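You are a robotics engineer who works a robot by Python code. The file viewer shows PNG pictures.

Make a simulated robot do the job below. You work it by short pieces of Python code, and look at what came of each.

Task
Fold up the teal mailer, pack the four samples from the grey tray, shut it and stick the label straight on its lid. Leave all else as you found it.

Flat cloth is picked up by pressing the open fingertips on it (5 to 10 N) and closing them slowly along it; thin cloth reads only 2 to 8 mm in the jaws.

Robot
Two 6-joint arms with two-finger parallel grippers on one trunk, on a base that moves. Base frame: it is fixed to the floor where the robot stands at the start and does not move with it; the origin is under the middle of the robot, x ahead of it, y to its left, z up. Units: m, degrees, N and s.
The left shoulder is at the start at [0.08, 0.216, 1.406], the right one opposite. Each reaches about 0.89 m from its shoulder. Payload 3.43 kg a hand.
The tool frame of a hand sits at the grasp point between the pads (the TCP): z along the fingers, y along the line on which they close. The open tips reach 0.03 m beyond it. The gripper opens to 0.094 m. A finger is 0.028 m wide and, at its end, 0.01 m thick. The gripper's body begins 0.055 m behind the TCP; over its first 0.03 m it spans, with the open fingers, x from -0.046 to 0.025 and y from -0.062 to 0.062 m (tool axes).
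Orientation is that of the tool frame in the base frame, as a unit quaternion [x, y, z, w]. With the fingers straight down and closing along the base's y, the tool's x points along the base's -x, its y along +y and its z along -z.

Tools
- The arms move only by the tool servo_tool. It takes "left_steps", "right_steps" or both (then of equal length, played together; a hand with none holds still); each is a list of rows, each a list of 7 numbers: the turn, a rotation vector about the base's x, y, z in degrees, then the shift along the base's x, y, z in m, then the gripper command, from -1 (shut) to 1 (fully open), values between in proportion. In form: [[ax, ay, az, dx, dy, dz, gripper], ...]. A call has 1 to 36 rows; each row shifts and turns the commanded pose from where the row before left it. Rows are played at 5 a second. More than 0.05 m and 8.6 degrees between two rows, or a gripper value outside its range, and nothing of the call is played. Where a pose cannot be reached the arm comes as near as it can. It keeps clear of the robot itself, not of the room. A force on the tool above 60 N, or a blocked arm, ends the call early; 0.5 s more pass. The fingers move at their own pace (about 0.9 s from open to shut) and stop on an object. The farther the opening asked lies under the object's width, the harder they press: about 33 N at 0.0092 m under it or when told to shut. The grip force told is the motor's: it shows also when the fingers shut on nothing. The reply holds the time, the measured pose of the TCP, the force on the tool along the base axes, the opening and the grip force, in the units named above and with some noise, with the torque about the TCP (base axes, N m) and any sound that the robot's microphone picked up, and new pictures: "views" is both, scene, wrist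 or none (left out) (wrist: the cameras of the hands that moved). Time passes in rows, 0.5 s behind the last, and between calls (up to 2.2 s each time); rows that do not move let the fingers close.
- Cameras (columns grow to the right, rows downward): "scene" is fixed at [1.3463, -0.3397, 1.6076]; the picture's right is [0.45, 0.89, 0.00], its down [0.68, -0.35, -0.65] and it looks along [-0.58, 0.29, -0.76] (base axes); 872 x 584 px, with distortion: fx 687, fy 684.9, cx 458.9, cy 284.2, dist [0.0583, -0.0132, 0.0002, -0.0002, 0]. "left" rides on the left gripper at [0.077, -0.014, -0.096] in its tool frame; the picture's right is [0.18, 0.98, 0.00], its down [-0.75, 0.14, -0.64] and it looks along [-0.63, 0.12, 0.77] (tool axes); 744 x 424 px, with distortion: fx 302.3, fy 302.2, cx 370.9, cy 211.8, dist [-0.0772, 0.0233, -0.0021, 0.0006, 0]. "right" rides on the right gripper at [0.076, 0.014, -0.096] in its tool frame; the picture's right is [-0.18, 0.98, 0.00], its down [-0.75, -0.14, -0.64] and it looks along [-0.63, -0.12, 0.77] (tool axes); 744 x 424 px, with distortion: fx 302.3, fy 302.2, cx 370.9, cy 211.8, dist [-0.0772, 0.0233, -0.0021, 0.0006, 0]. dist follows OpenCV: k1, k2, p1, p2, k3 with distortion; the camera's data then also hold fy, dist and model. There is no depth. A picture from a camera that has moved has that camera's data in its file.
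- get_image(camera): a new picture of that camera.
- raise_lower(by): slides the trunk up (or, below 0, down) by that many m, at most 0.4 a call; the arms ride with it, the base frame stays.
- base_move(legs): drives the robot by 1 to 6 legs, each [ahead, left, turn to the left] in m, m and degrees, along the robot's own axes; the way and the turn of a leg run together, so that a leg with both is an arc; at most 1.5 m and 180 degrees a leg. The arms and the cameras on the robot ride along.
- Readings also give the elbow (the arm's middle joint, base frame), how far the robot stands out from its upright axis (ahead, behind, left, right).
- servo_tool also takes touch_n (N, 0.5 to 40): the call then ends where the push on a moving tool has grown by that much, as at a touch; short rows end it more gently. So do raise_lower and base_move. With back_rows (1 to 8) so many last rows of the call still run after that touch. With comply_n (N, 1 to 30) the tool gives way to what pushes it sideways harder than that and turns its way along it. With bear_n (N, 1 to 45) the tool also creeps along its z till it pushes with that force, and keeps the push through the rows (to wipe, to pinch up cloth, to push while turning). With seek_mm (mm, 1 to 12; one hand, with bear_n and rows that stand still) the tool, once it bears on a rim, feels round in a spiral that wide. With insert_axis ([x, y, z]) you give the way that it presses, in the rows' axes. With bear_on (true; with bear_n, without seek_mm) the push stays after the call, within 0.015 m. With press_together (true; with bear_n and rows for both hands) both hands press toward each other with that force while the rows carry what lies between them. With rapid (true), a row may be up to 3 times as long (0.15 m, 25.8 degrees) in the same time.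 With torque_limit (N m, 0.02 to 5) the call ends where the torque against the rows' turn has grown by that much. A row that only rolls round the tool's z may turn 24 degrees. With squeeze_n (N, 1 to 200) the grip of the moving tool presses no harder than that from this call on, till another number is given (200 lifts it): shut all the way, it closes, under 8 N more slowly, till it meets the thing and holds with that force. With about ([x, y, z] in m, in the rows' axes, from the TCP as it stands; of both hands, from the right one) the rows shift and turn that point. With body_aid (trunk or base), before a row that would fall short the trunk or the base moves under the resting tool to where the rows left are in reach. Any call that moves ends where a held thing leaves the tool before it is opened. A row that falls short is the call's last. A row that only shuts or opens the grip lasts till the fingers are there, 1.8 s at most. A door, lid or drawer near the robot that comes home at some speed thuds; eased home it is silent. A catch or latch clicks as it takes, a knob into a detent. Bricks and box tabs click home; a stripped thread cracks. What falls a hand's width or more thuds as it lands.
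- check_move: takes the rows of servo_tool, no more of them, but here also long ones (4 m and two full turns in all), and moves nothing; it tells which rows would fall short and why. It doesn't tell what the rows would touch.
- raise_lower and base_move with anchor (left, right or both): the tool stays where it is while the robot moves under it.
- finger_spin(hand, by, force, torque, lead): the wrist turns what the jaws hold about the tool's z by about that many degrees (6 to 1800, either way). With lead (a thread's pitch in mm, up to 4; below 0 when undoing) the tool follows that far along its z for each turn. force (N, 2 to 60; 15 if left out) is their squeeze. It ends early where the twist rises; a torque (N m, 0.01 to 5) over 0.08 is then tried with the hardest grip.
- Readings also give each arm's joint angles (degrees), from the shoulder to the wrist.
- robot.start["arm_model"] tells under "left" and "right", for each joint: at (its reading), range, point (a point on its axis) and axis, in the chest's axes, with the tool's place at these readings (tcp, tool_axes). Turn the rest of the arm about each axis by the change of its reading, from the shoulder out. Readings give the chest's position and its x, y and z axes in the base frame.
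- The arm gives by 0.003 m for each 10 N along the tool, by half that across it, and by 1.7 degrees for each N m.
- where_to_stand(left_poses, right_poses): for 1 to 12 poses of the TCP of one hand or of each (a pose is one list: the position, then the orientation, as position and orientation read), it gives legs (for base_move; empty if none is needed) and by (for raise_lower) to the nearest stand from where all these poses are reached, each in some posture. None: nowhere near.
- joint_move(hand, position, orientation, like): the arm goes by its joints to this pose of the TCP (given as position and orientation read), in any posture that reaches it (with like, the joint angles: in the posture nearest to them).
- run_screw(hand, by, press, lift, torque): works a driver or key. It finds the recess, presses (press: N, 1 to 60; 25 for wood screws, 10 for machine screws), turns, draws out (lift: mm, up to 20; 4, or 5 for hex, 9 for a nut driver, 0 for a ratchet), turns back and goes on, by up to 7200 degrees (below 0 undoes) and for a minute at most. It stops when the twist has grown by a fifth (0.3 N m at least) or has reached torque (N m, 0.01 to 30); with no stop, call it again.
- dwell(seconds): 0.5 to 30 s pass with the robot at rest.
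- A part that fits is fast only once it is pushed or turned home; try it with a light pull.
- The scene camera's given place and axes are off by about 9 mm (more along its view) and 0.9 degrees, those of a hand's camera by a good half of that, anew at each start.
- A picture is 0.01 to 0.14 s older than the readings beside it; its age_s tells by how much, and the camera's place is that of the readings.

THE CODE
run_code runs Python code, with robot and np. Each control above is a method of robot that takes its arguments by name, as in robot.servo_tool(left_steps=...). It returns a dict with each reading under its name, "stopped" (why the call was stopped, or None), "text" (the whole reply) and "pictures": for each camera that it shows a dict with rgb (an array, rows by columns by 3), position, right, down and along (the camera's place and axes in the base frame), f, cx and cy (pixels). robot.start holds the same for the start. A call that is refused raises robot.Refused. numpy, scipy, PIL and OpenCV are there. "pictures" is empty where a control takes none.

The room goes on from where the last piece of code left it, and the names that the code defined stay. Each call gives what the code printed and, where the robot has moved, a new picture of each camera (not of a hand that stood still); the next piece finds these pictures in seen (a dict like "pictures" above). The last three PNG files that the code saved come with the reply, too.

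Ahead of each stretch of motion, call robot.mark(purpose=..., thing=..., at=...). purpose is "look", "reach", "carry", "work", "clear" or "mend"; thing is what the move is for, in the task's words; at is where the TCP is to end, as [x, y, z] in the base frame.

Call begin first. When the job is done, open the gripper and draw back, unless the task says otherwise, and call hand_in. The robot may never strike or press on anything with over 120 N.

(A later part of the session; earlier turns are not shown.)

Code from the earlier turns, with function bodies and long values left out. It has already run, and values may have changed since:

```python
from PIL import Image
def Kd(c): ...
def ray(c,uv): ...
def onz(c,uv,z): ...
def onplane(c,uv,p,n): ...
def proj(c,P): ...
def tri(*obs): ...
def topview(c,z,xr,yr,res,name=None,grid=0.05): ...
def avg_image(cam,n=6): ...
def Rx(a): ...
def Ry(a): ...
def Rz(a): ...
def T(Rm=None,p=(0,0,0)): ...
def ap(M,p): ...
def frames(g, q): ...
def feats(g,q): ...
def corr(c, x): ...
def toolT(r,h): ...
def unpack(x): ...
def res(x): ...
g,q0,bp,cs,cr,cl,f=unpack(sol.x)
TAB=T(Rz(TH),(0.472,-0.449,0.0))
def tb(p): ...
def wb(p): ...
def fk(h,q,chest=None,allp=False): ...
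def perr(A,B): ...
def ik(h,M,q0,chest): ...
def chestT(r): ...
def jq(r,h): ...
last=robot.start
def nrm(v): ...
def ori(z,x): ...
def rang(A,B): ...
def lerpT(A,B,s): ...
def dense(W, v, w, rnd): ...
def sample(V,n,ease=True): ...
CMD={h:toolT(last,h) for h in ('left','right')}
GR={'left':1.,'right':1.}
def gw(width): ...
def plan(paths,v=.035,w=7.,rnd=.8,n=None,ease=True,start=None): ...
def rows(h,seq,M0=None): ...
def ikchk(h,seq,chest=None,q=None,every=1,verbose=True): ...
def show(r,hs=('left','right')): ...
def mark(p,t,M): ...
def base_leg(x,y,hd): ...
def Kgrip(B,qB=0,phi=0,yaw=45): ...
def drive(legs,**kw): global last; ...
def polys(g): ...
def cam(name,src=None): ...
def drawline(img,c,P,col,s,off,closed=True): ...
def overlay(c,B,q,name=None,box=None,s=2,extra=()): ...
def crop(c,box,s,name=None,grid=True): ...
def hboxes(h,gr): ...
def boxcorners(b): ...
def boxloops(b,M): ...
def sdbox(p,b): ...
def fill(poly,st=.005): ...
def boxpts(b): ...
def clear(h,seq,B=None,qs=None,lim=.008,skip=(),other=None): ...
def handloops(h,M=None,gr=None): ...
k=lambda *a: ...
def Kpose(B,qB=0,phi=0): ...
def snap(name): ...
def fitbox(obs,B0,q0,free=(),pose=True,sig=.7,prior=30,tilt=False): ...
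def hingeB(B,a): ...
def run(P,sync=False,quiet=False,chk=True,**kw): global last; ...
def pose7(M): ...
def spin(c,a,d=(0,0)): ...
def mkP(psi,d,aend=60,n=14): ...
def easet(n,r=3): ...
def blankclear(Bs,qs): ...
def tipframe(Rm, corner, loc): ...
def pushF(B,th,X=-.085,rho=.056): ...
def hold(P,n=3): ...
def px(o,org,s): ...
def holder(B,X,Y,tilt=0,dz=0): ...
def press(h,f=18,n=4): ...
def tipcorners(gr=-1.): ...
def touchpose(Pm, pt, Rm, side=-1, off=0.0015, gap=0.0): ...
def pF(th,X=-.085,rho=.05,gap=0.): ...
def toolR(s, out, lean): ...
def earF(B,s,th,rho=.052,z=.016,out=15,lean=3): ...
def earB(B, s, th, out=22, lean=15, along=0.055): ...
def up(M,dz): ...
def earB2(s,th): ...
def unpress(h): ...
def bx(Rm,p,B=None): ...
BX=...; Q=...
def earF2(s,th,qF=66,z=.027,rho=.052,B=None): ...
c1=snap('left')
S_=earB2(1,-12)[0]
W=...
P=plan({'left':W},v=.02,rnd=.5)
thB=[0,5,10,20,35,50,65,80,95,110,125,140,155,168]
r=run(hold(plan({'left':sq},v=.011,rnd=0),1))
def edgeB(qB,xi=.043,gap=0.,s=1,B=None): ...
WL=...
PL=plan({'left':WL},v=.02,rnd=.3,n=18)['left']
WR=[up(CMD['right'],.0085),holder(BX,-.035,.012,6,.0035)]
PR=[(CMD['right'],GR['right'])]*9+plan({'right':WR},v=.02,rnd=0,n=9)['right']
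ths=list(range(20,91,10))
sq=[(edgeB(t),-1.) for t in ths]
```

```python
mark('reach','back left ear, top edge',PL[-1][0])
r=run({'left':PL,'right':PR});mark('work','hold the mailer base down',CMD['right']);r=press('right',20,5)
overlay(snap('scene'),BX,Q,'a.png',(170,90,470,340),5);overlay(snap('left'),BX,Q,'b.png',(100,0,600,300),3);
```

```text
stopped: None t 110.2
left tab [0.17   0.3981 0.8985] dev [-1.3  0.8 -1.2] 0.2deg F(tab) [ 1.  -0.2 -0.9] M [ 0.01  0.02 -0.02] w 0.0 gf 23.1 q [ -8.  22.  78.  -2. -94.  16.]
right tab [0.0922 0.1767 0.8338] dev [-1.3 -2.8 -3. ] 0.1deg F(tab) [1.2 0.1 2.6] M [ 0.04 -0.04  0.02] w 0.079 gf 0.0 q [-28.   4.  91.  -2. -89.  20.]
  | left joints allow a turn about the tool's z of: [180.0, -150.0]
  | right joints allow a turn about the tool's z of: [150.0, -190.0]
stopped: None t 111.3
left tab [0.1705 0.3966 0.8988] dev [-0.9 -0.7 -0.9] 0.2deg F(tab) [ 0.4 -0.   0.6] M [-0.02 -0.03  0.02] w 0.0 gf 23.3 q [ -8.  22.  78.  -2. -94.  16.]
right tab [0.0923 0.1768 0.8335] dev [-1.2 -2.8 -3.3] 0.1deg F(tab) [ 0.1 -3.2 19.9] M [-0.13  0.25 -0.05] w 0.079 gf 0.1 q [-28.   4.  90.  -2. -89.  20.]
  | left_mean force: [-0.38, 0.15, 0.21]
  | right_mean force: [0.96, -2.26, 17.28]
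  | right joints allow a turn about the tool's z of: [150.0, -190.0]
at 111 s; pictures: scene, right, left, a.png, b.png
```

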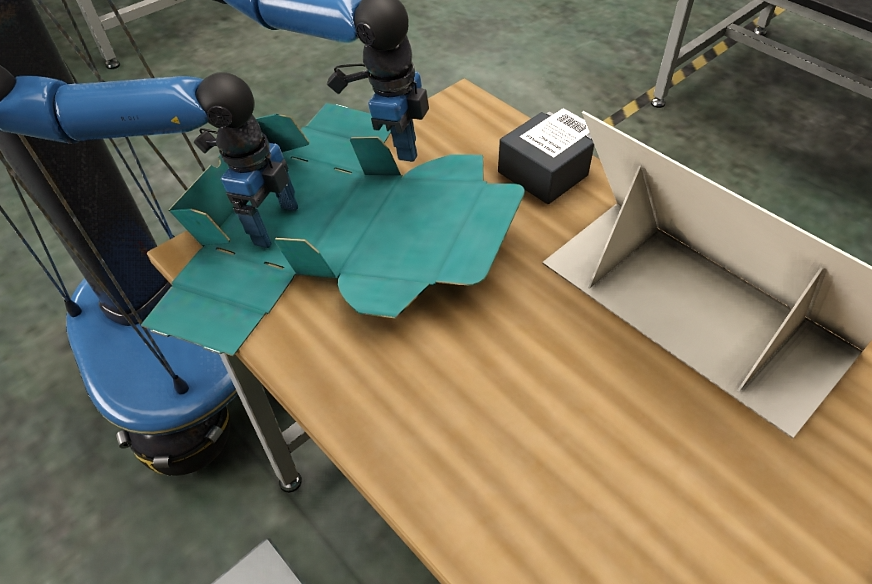

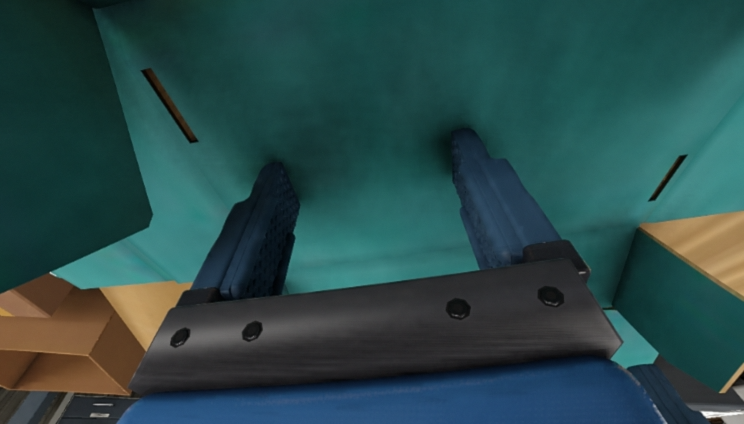

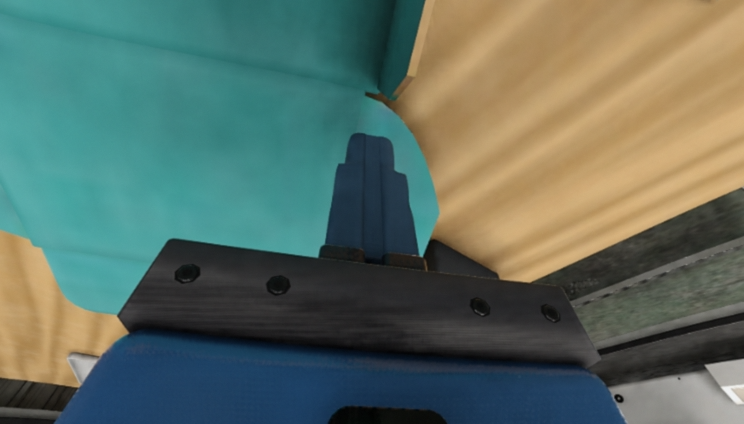

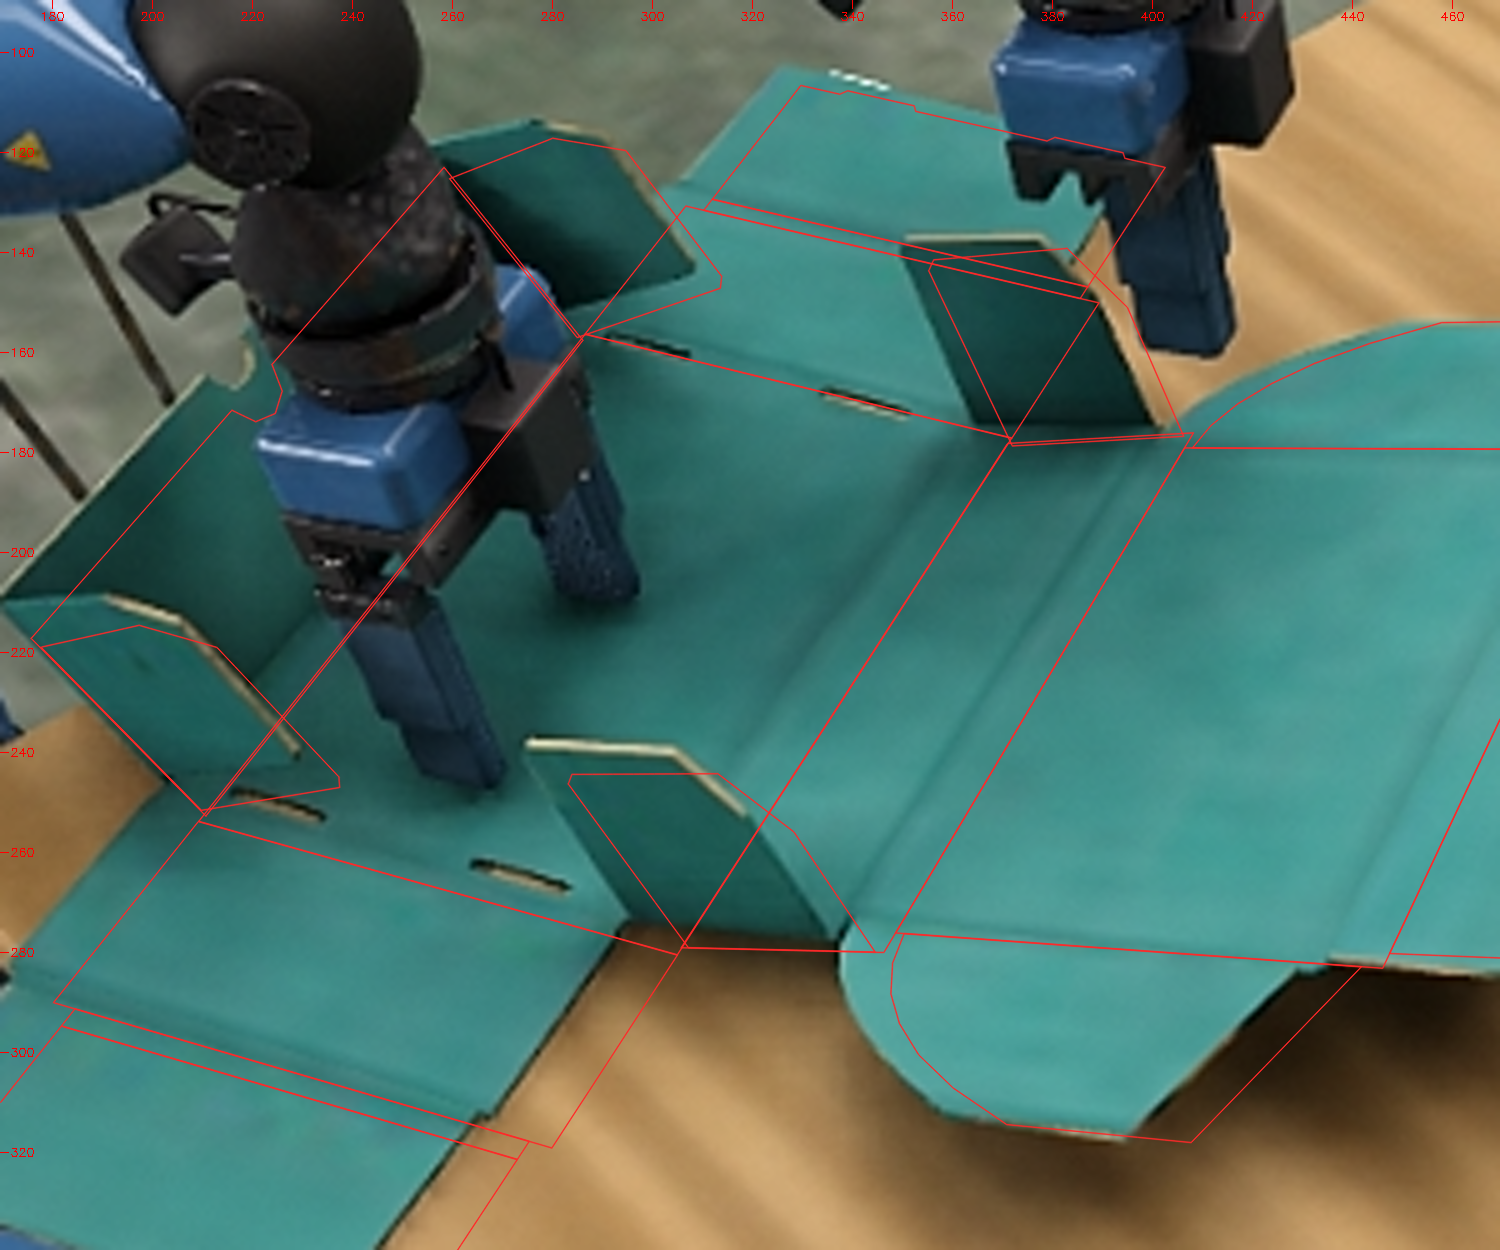

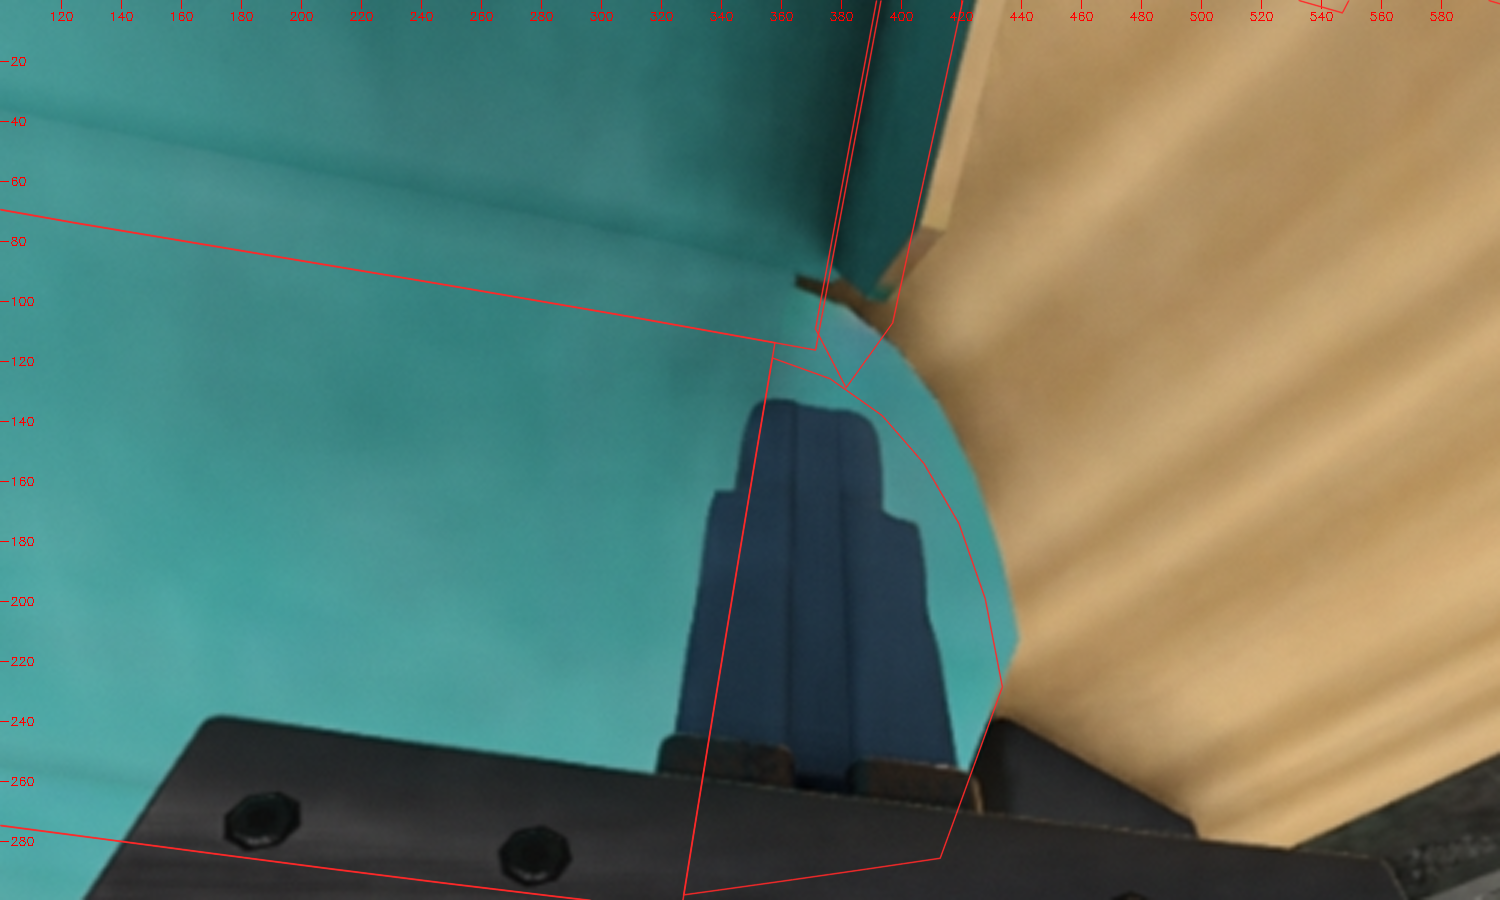

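```python
o=px(dict(slotnF=(279,806),slotnB=(521,875),slotfB=(865,403),IfF=(781,67),Fn_tip=(182,620),Fn_ch=(105,598),Bn_bot=(528,743),Bn_tip=(678,750),Bn_ch=(745,815),Bf_tip=(1043,237),Bf_bot=(906,237),Ff_bot=(694,268),Ff_ch=(540,122),Wn_tf=(1124,1138)),(170,90),5)
BX,Q=fitbox([(snap('scene'),o)],BX,Q,('F','B','Fn','Ff','Bn','Bf'))
d=TAB[:3,:3]@np.array([.058,-.012,0]);BN=T(None,d*.88)@BX
blankclear([BN],[Q])
n=9;ts=easet(n);Mr=CMD['right'].copy();CMD['left']=toolT(last,'left');L0=CMD['left'].copy();L1=edgeB(20,gap=.02,B=T(None,d)@BX)
Rr=[(T(None,d*t)@Mr,GR['right']) for t in ts];L=[(lerpT(L0,L1,min(1,t*1.1)),-1.) for t in ts]
clear('left',L,[T(None,d*t)@BX for t in ts],Q,lim=.012)
mark('carry','teal mailer blank, further onto the table',Rr[-1][0])
r=run({'left':L,'right':Rr})
overlay(snap('scene'),BN,Q,'a.png',(170,90,470,340),5);
```

```text
shift [ 7.1 18.2] yaw -1.23 | tab [0.0717 0.2156 0.801 ] 115.84 {'F': 62.3, 'B': 17.2, 'Fn': 85.9, 'Ff': 90.8, 'Bn': 88.2, 'Bf': 88.4} res [-0.3 -0.4 -0.   0.3  0.3  0.3  0.3 -0.   0.2  0.7  0.2 -0.3 -0.2 -0.1 -1.   0.   0.2 -0.7 -0.4 -0.4  0.2  0.3  0.1 -0.1 -1.1 -0.3  0.9  0.7] 
blank clear {'disp': np.float64(0.043), 'rack': np.float64(0.003)}
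left close: none
stopped: None t 114.0
left tab [0.2252 0.3887 0.9034] dev [ 0.4  1.8 -0.7] 0.5deg F(tab) [ 0.4  0.4 -0.2] M [ 0.02 -0.01  0.  ] w 0.0 gf 23.0 q [-10.  32.  63.  -2. -89.  17.]
right tab [0.1466 0.1663 0.8347] dev [-3.7  1.6  1.2] 0.6deg F(tab) [-7.3  1.2 20. ] M [-0.19  0.35 -0.08] w 0.079 gf 0.1 q [-21.  10.  83.  -1. -88.  14.]
  | left joints allow a turn about the tool's z of: [180.0, -150.0]
  | right joints allow a turn about the tool's z of: [150.0, -180.0]
at 114 s; pictures: scene, right, left, a.png
```

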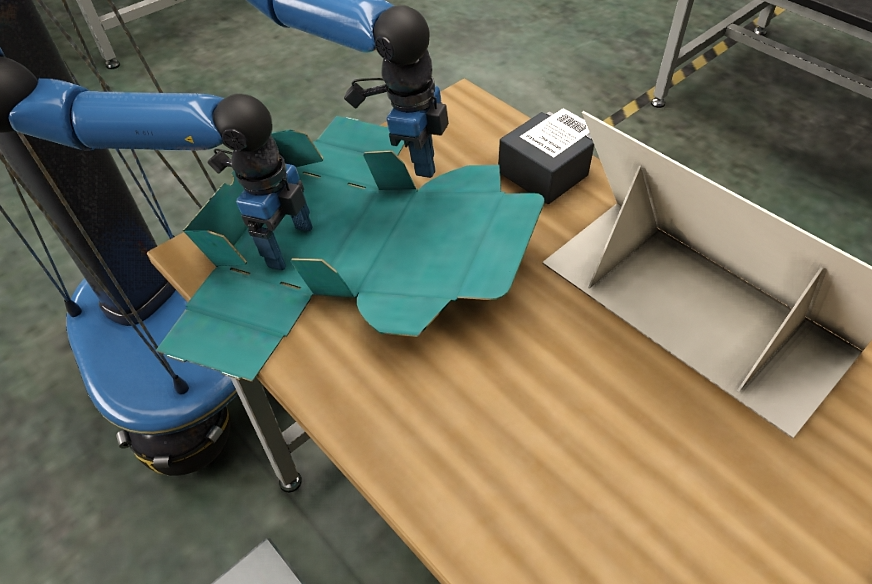

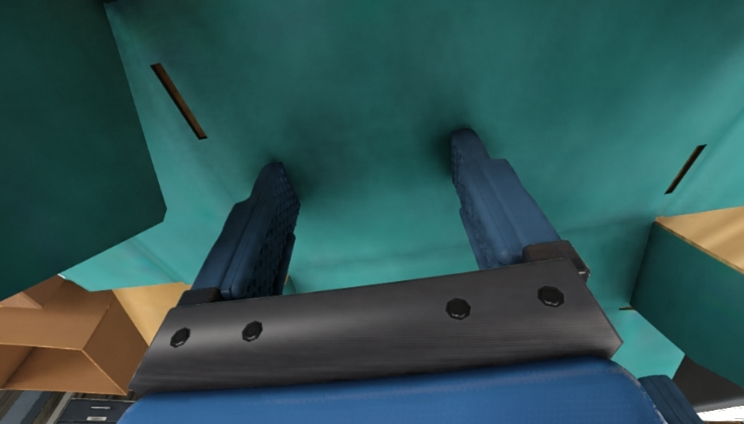

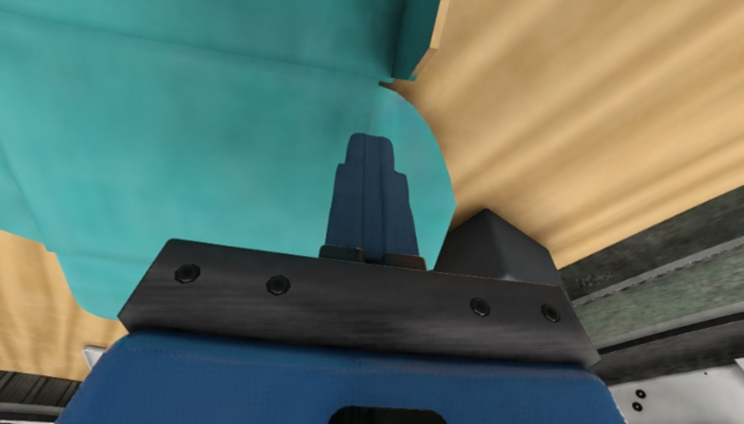

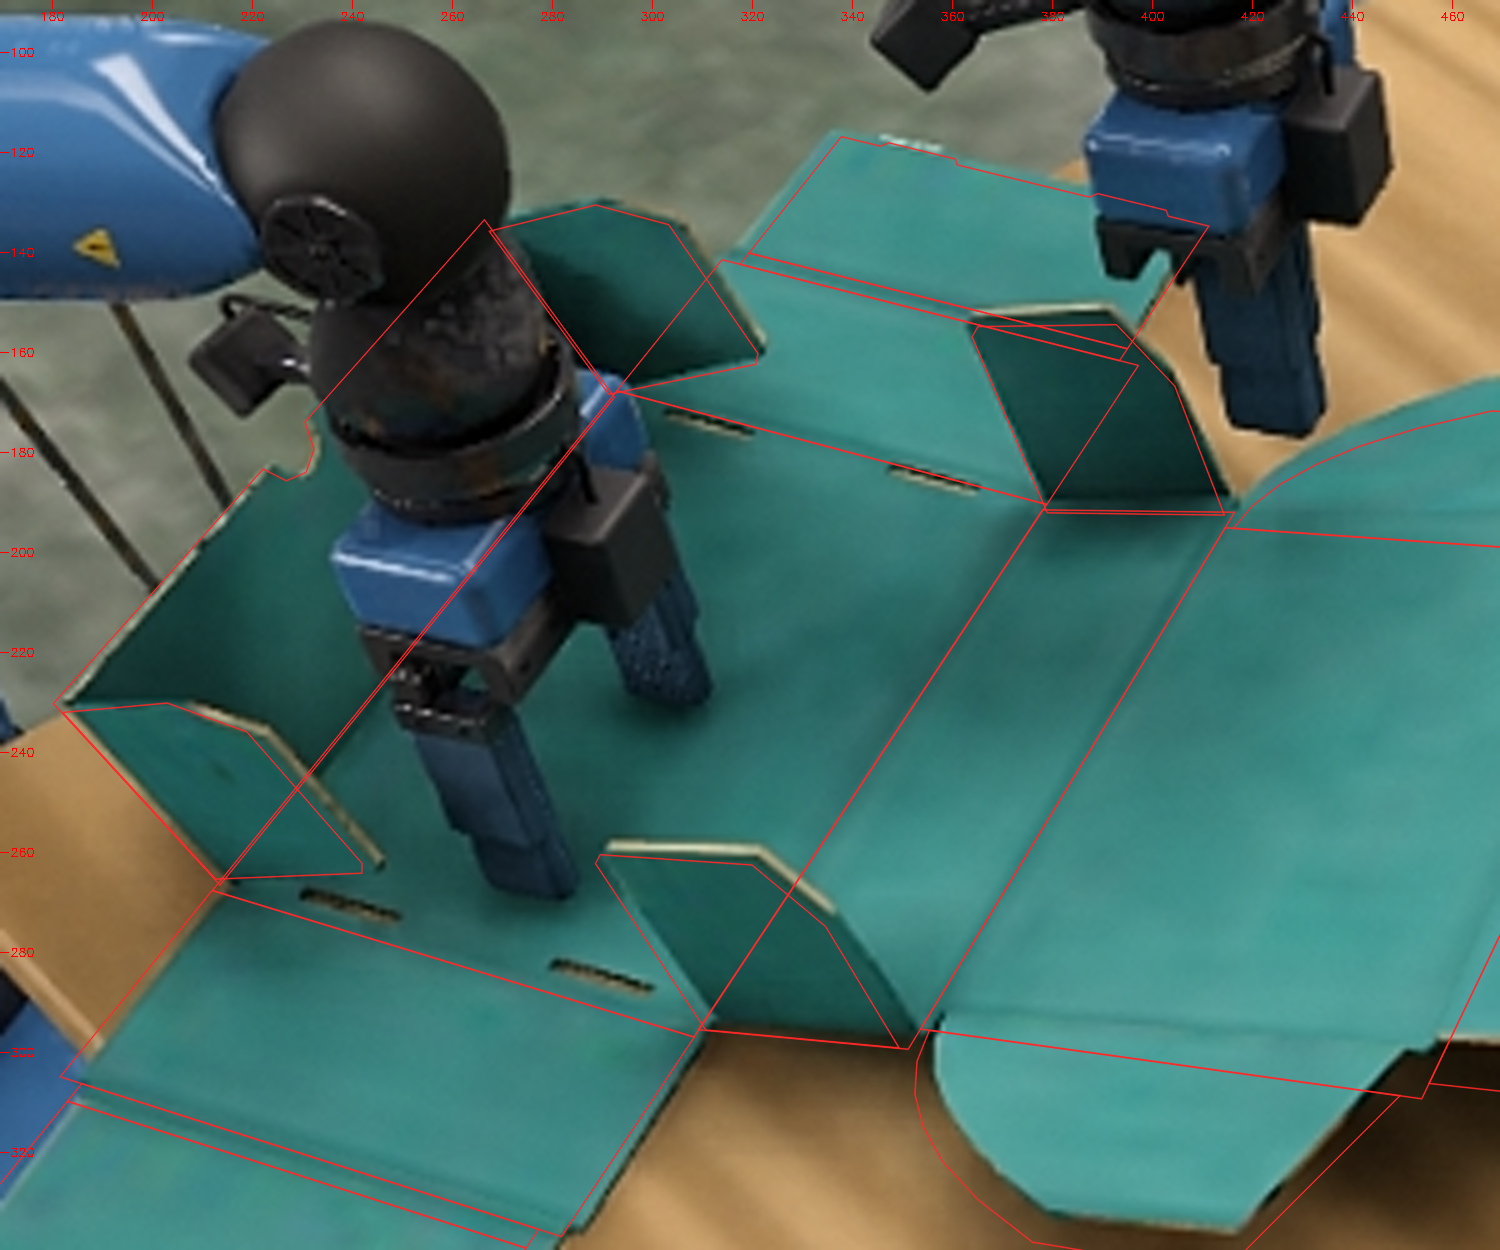

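```python
o=px(dict(slotnF=(351,905),slotnB=(602,976),slotfB=(934,479),slotfF=(709,421),IfF=(834,131),SnB=(582,1229),Fn_tip=(268,728),Fn_bot=(381,864),Bn_bot=(609,846),Bn_tip=(760,850),Bn_ch=(833,912),Bf_tip=(1110,307),Bf_bot=(972,309),Ff_bot=(763,347),Ff_ch=(607,201),Wn_tf=(1238,1229)),(170,90),5)
BX,Q=fitbox([(snap('scene'),o),(snap('left'),dict(Bf_ch=(434.5,48),Wf_rb=(379,85)))],BN,Q,('F','B','Fn','Ff','Bn','Bf'))
Bi=np.linalg.inv(BX);print('robot in box',ap(Bi,last['chest position']),'holder',ap(Bi@toolT(last,'right'),(0,0,.03)))
ths=list(range(20,91,10));sq=[(edgeB(t),-1.) for t in ths];QL,_=ikchk('left',sq)
clear('left',sq,BX,[dict(Q,B=t) for t in ths],lim=.012,other=(toolT(last,'right'),GR['right']));clear('right',[(toolT(last,'right'),GR['right'])],BX,dict(Q,B=90),lim=.015)
def both(qF,s=-1,wd=.072,dz=0.,B=None):
    # open hand, closing across the box; the front fingertip rides on the front ear's top edge
    B=BX if B is None else B
    Rm=ori((0,0,-1),(s,0,0));xi=g['b']-wd/2-.010
    p=ap(frames(g,dict(Q,F=qF,Fn=90,Ff=90))['F'+('f' if s>0 else 'n')],(s*xi,g['e1'],0))
    fy=Rm[:,1]@np.array([0,1,0])
    return B@tipframe(Rm,p+[0,0,dz],(0,fy*(wd/2+.010),.03))
sq=[(both(t),gw(.072)) for t in (60,70,80,90)];ikchk('right',sq)
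clear('right',sq,BX,[dict(Q,B=90,F=t) for t in (60,70,80,90)],lim=.015,other=(edgeB(90),-1.))
print([ap(Bi@M,(0,0,.03)).round(3) for M,_ in sq])
```

```text
shift [ 3.2 -0.6] yaw 1.15 | tab [0.1219 0.2082 0.801 ] 116.99 {'F': 63.9, 'B': 20.3, 'Fn': 86.6, 'Ff': 89.7, 'Bn': 88.2, 'Bf': 80.9} res [-0.2  0.4  0.2  0.5 -0.1  0.4 -0.4  0.7 -0.6  0.2  0.6 -0.1  0.3  0.8  0.1 -0.2 -1.   0.  -1.5 -0.8 -0.7 -1.4  1.4 -4.1  2.  -2.1  0.1 -0.  -0.9
 -0.4 -0.1 -0.6 -1.3 31.5  1.2 -3.5] 
robot in box [0.0783 0.4739 0.6044] holder [-0.0485 -0.0059  0.0038]
left maxerr mm 0.0@4 min [-18.   0.  71. -11. -93.  18.] max [-10.  26. 105.  -2. -83.  26.] end [-18.   0. 105. -11. -83.  26.] jump 7
left close: tip+/Bf -1@7, tip-/Bf 5@7, fin+/Bf 11@0
right close: tip-/base 2@0, tip+/base 2@0, tip-/table 4@0, tip+/table 4@0
right maxerr mm 0.0@1 min [ -11.    5.   94.    0. -109.  -87.] max [ -11.   11.  103.    0. -106.  -86.] end [ -11.   11.   94.    0. -106.  -87.] jump 3
right close: tip+/Fn -4@0, tip-/Bn -1@3
[array([-0.123,  0.041,  0.081]), array([-0.123,  0.027,  0.08 ]), array([-0.123,  0.013,  0.077]), array([-0.123,  0.   ,  0.072])]
at 114 s; pictures: none, as the robot has not moved
```

```python
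BX,Q=fitbox([(snap('scene'),o),(snap('right'),dict(slotnF=(178.5,102),slotfB=(686,169),Bf_bot=(655,220),Fn_bot=(165.5,208)))],BX,dict(Q,Bf=88),('F','B','Fn','Ff','Bn','Bf'))
overlay(snap('left'),BX,Q,'a.png',(300,0,520,180),6);overlay(snap('right'),BX,Q,'b.png',None,2.2);
```

```text
shift [1.3 0.4] yaw -0.07 | tab [0.121  0.2091 0.801 ] 116.93 {'F': 64.9, 'B': 19.3, 'Fn': 87.7, 'Ff': 90.6, 'Bn': 87.2, 'Bf': 126.3} res [-0.  -0.3  0.3 -0.1  0.1 -0.1 -0.1  0.2 -0.3 -0.3  0.6 -0.8  2.1  0.1  1.3 -0.9 -0.6  0.  -0.7 -0.2 -0.  -0.9 -8.3 24.9 -8.3 25.8  0.4  0.5 -0.
 -0.3  0.6  0.5  0.6 -3.5 -5.4 -2.4  0.2 78.6 -0.3  1. ]
at 114 s; pictures: a.png, b.png
```

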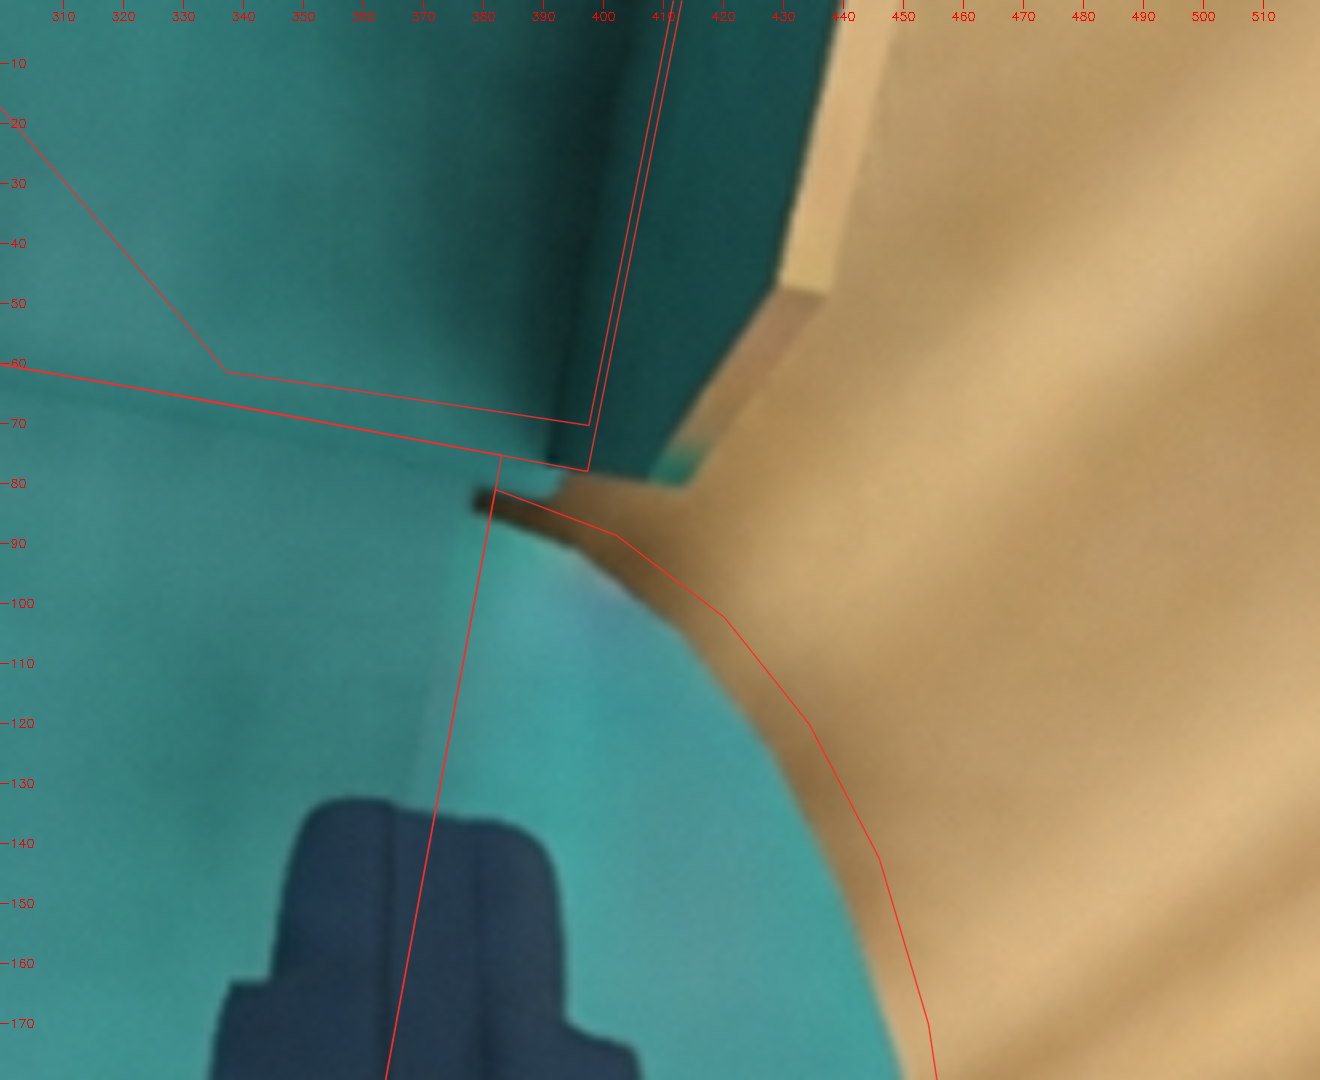

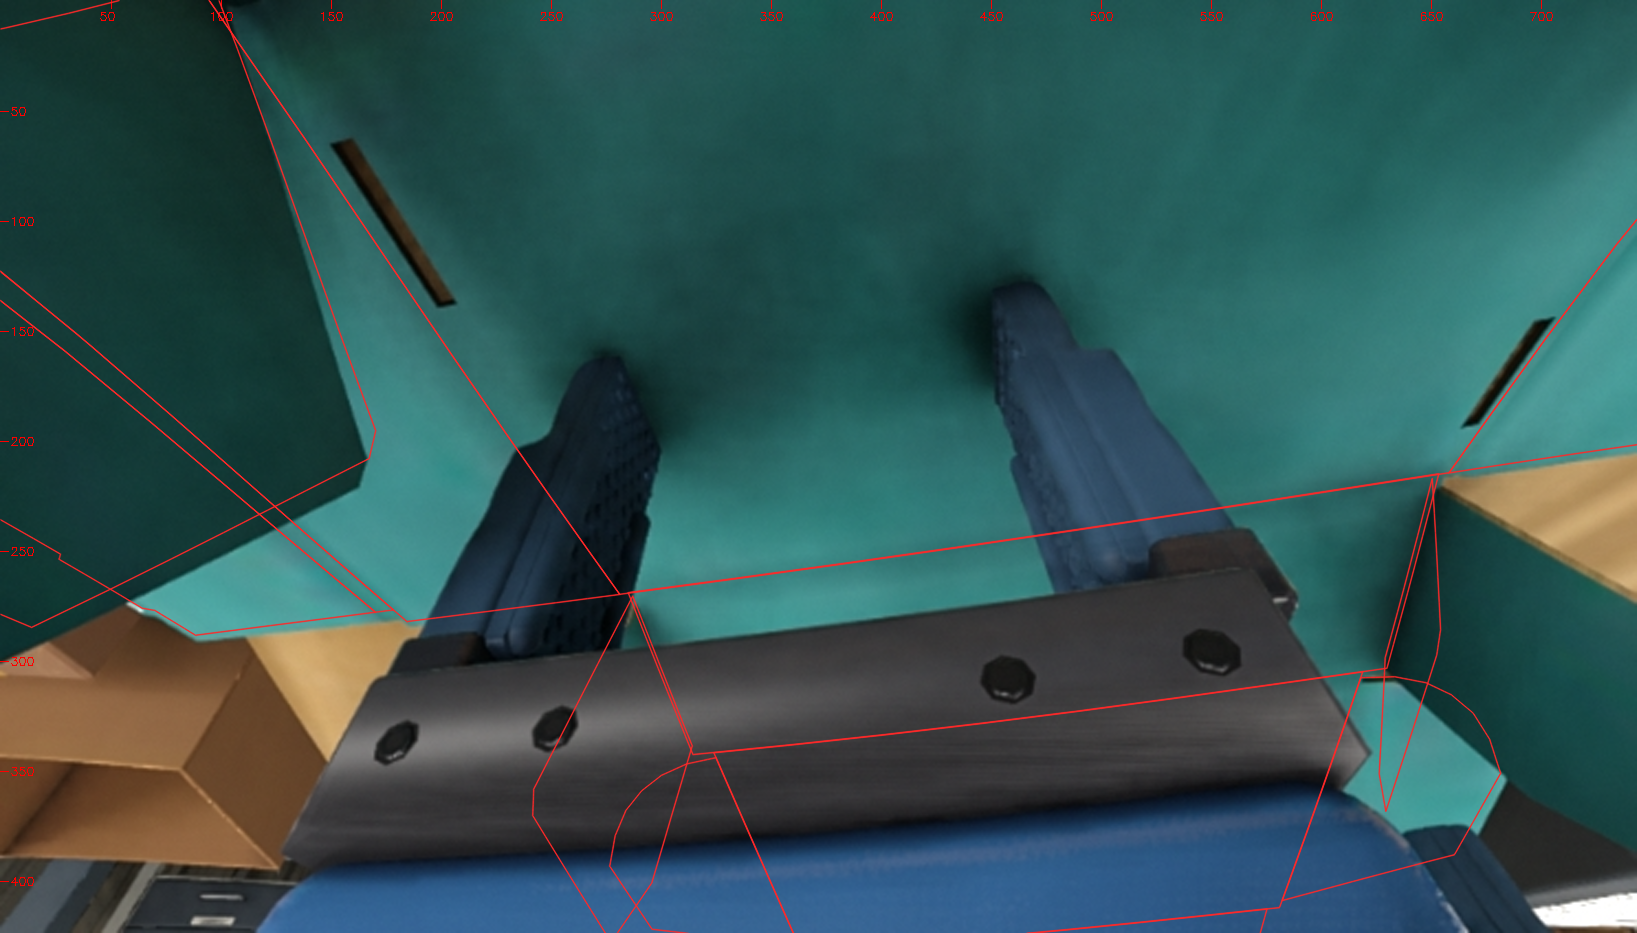

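```python
BX,Q=fitbox([(snap('scene'),o),(snap('right'),dict(slotnF=(178.5,102),slotfB=(686,169),cutfB=(654,219))),(snap('left'),dict(Bf_tip=(433.5,47.5),Bf_ch=(410.5,80),Wf_rb=(378.5,85)))],BX,dict(Q,Bf=88),('F','B','Fn','Ff','Bn','Bf'))
CMD['left']=toolT(last,'left')
ths=list(range(20,91,5));sq=[edgeB(20,gap=.004)]+[edgeB(t,gap=-.001) for t in ths[:-1]]+[edgeB(90,gap=-.002)]
P=plan({'left':sq},v=.009,rnd=0)
if abs(Q['Bf']-89)<4:
    mark('work','raise the mailer back wall by its ear',sq[-1])
    r=run(hold(P,2))
    overlay(snap('scene'),BX,dict(Q,B=90),'a.png',(150,20,450,330),4)
```

```text
shift [-0.7 -1.1] yaw -0.23 | tab [0.1223 0.2091 0.801 ] 116.69 {'F': 63.6, 'B': 19.1, 'Fn': 86.2, 'Ff': 90.8, 'Bn': 87.9, 'Bf': 89.8} res [ 0.2  0.   0.4  0.4  0.7  0.4  0.5  0.6  0.7  0.1  0.4 -0.2  0.1  0.6 -0.  -0.5 -0.   0.2 -0.2  0.1  0.4 -0.4  0.2  0.6  0.4  1.9  0.4  0.3 -0.5
 -0.3  0.6  1.9  0.4 -1.9 -8.5  0.2 -3.6 -2.1 -0.1 -2.2  0.7  1.6  0.6 -1.5] 
stopped: None t 118.1
left tab [0.1015 0.3353 0.9084] dev [-1.  -2.1  4.4] 0.4deg F(tab) [-2.4 -1.5 10.4] M [-0.02  0.09  0.03] w 0.0 gf 23.6 q [-18.   0. 105. -11. -83.  25.]
right tab [0.1466 0.1662 0.8347] dev [-3.7  1.5  1.2] 0.4deg F(tab) [-6.5  1.4 18.3] M [-0.12  0.29 -0.04] w 0.079 gf 0.1 q [-21.  10.  83.  -1. -88.  14.]
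  | left_mean force: [-2.08, -1.64, 10.89]
  | right_mean force: [-6.44, -0.65, 17.75]
  | left joints allow a turn about the tool's z of: [190.0, -140.0]
at 118 s; pictures: scene, left, a.png
```

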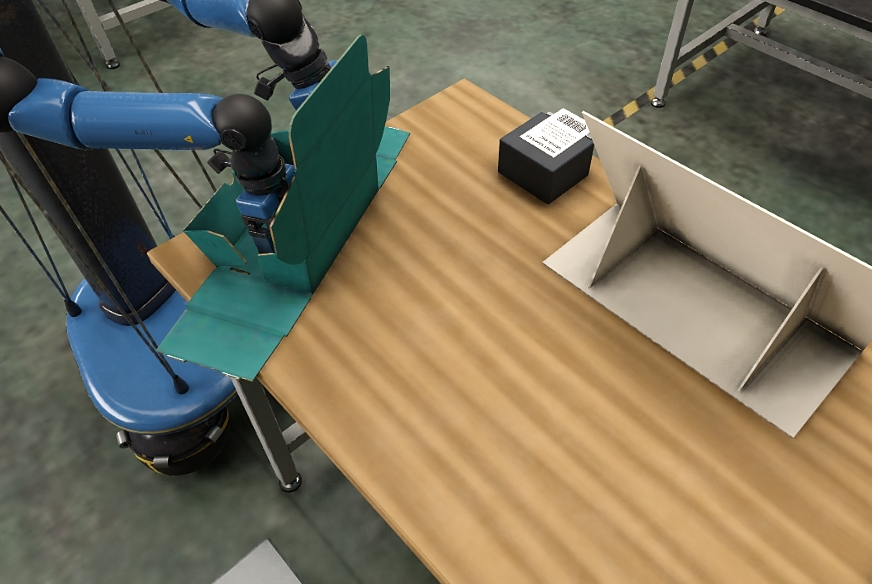

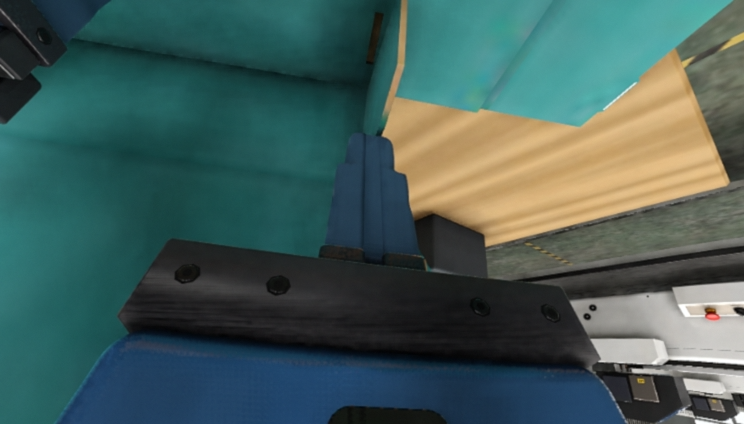

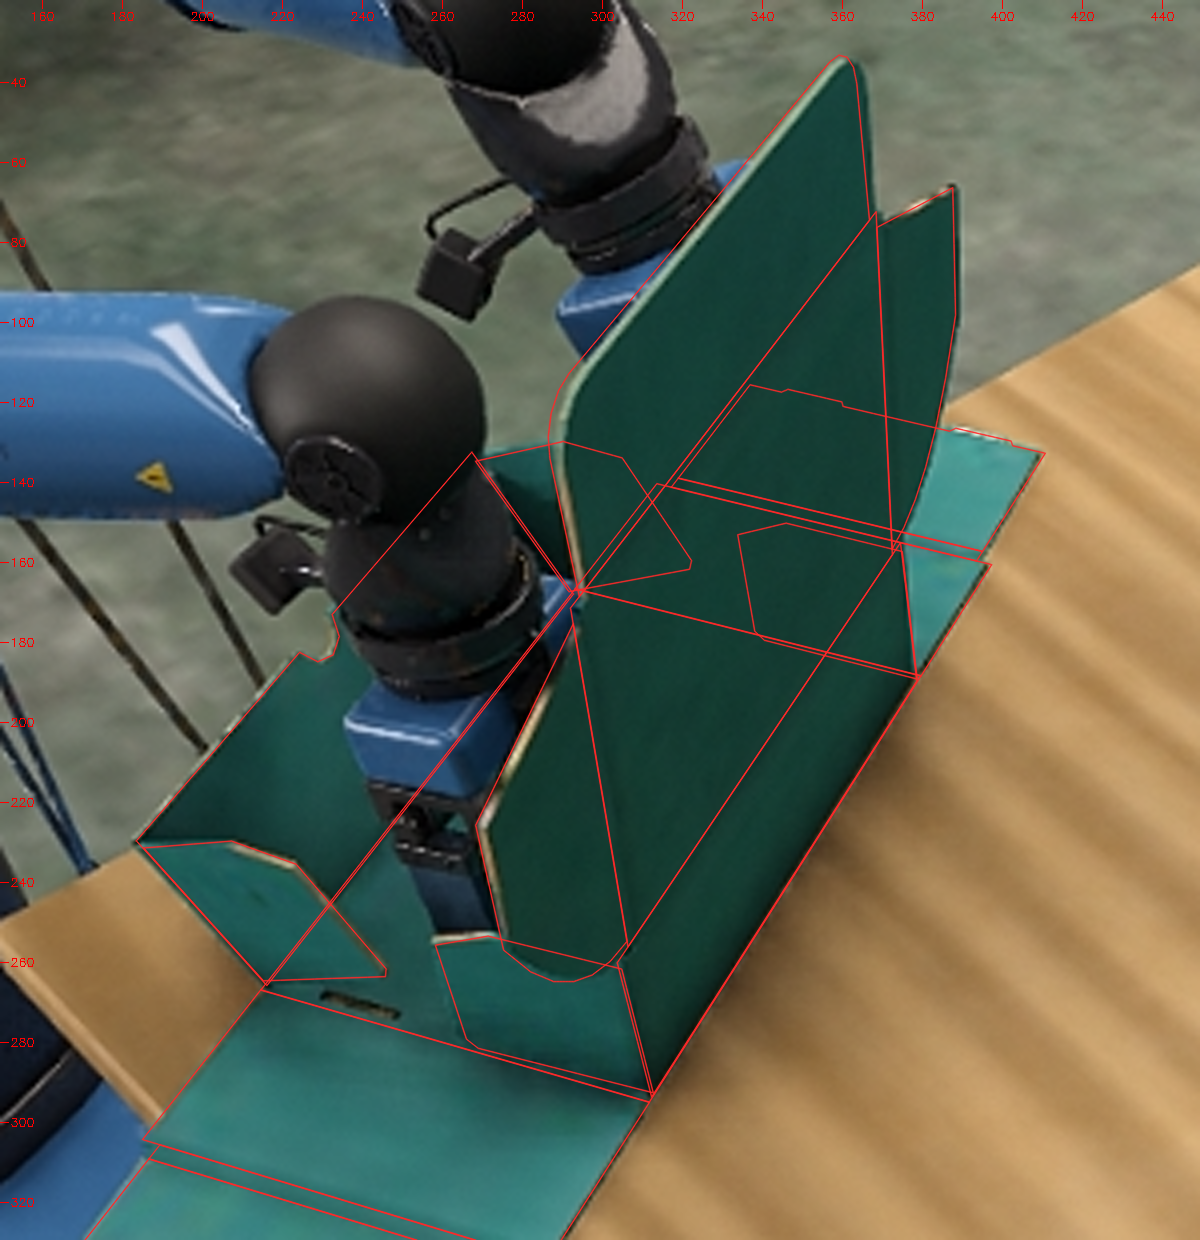

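```python
Q['B']=90.;Q['L']=-.5
def both(qF,s=-1,wd=.08,dz=0.,B=None):
    B=BX if B is None else B
    Rm=ori((0,0,-1),(s,0,0));xi=g['b']-wd/2
    p=ap(frames(g,dict(Q,F=qF,Fn=88,Ff=90))['F'+('f' if s>0 else 'n')],(s*xi,g['e1'],0))
    fy=Rm[:,1]@np.array([0,1,0])
    return B@tipframe(Rm,p+[0,0,dz],(0,fy*wd/2,.03))
unpress('right')
A=both(61,dz=.012)
W=[up(CMD['right'],.03),T(None,BX[:3,1]*.01)@up(CMD['right'],.075)@T(Rz(-8)),None,A]
W[1]=lerpT(CMD['right'],A,.12);W[1][:3,3]=ap(BX,(-.05,.005,.11))
W[2]=lerpT(CMD['right'],A,.6);W[2][:3,3]=ap(BX,(-.09,.025,.14))
P=plan({'right':W},v=.025,w=8,rnd=.4)
clear('right',P['right'][1:],BX,Q,lim=.012,other=(toolT(last,'left'),-1.));ikchk('right',P['right'],every=2)
mark('reach','right ears',A)
r=run(P)
overlay(snap('right'),BX,Q,'a.png',(100,0,644,300),3);
```

```text
right close: tip+/Fn 12@14
right maxerr mm 0.0@0 min [ -21.    6.   83.   -1. -112.  -86.] max [-11.  10. 105.   1. -88.  14.] end [ -11.    6.  105.    0. -111.  -86.] jump 9
stopped: None t 121.9
left tab [0.1023 0.3343 0.9096] dev [-0.2 -3.1  5.6] 0.4deg F(tab) [-3.3 -2.5 12.4] M [-0.05  0.12  0.01] w 0.0 gf 23.4 q [-18.   0. 106. -11. -84.  25.]
right tab [0.1433 0.0781 0.9241] dev [ 1.2 -1.8 -2.6] 0.3deg F(tab) [-0.6  0.2 -0.5] M [ 0.01  0.01 -0.01] w 0.0789 gf 0.1 q [ -11.    6.  105.    0. -111.  -86.]
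  | right joints allow a turn about the tool's z of: [250.0, -80.0]
at 122 s; pictures: scene, right, a.png
```

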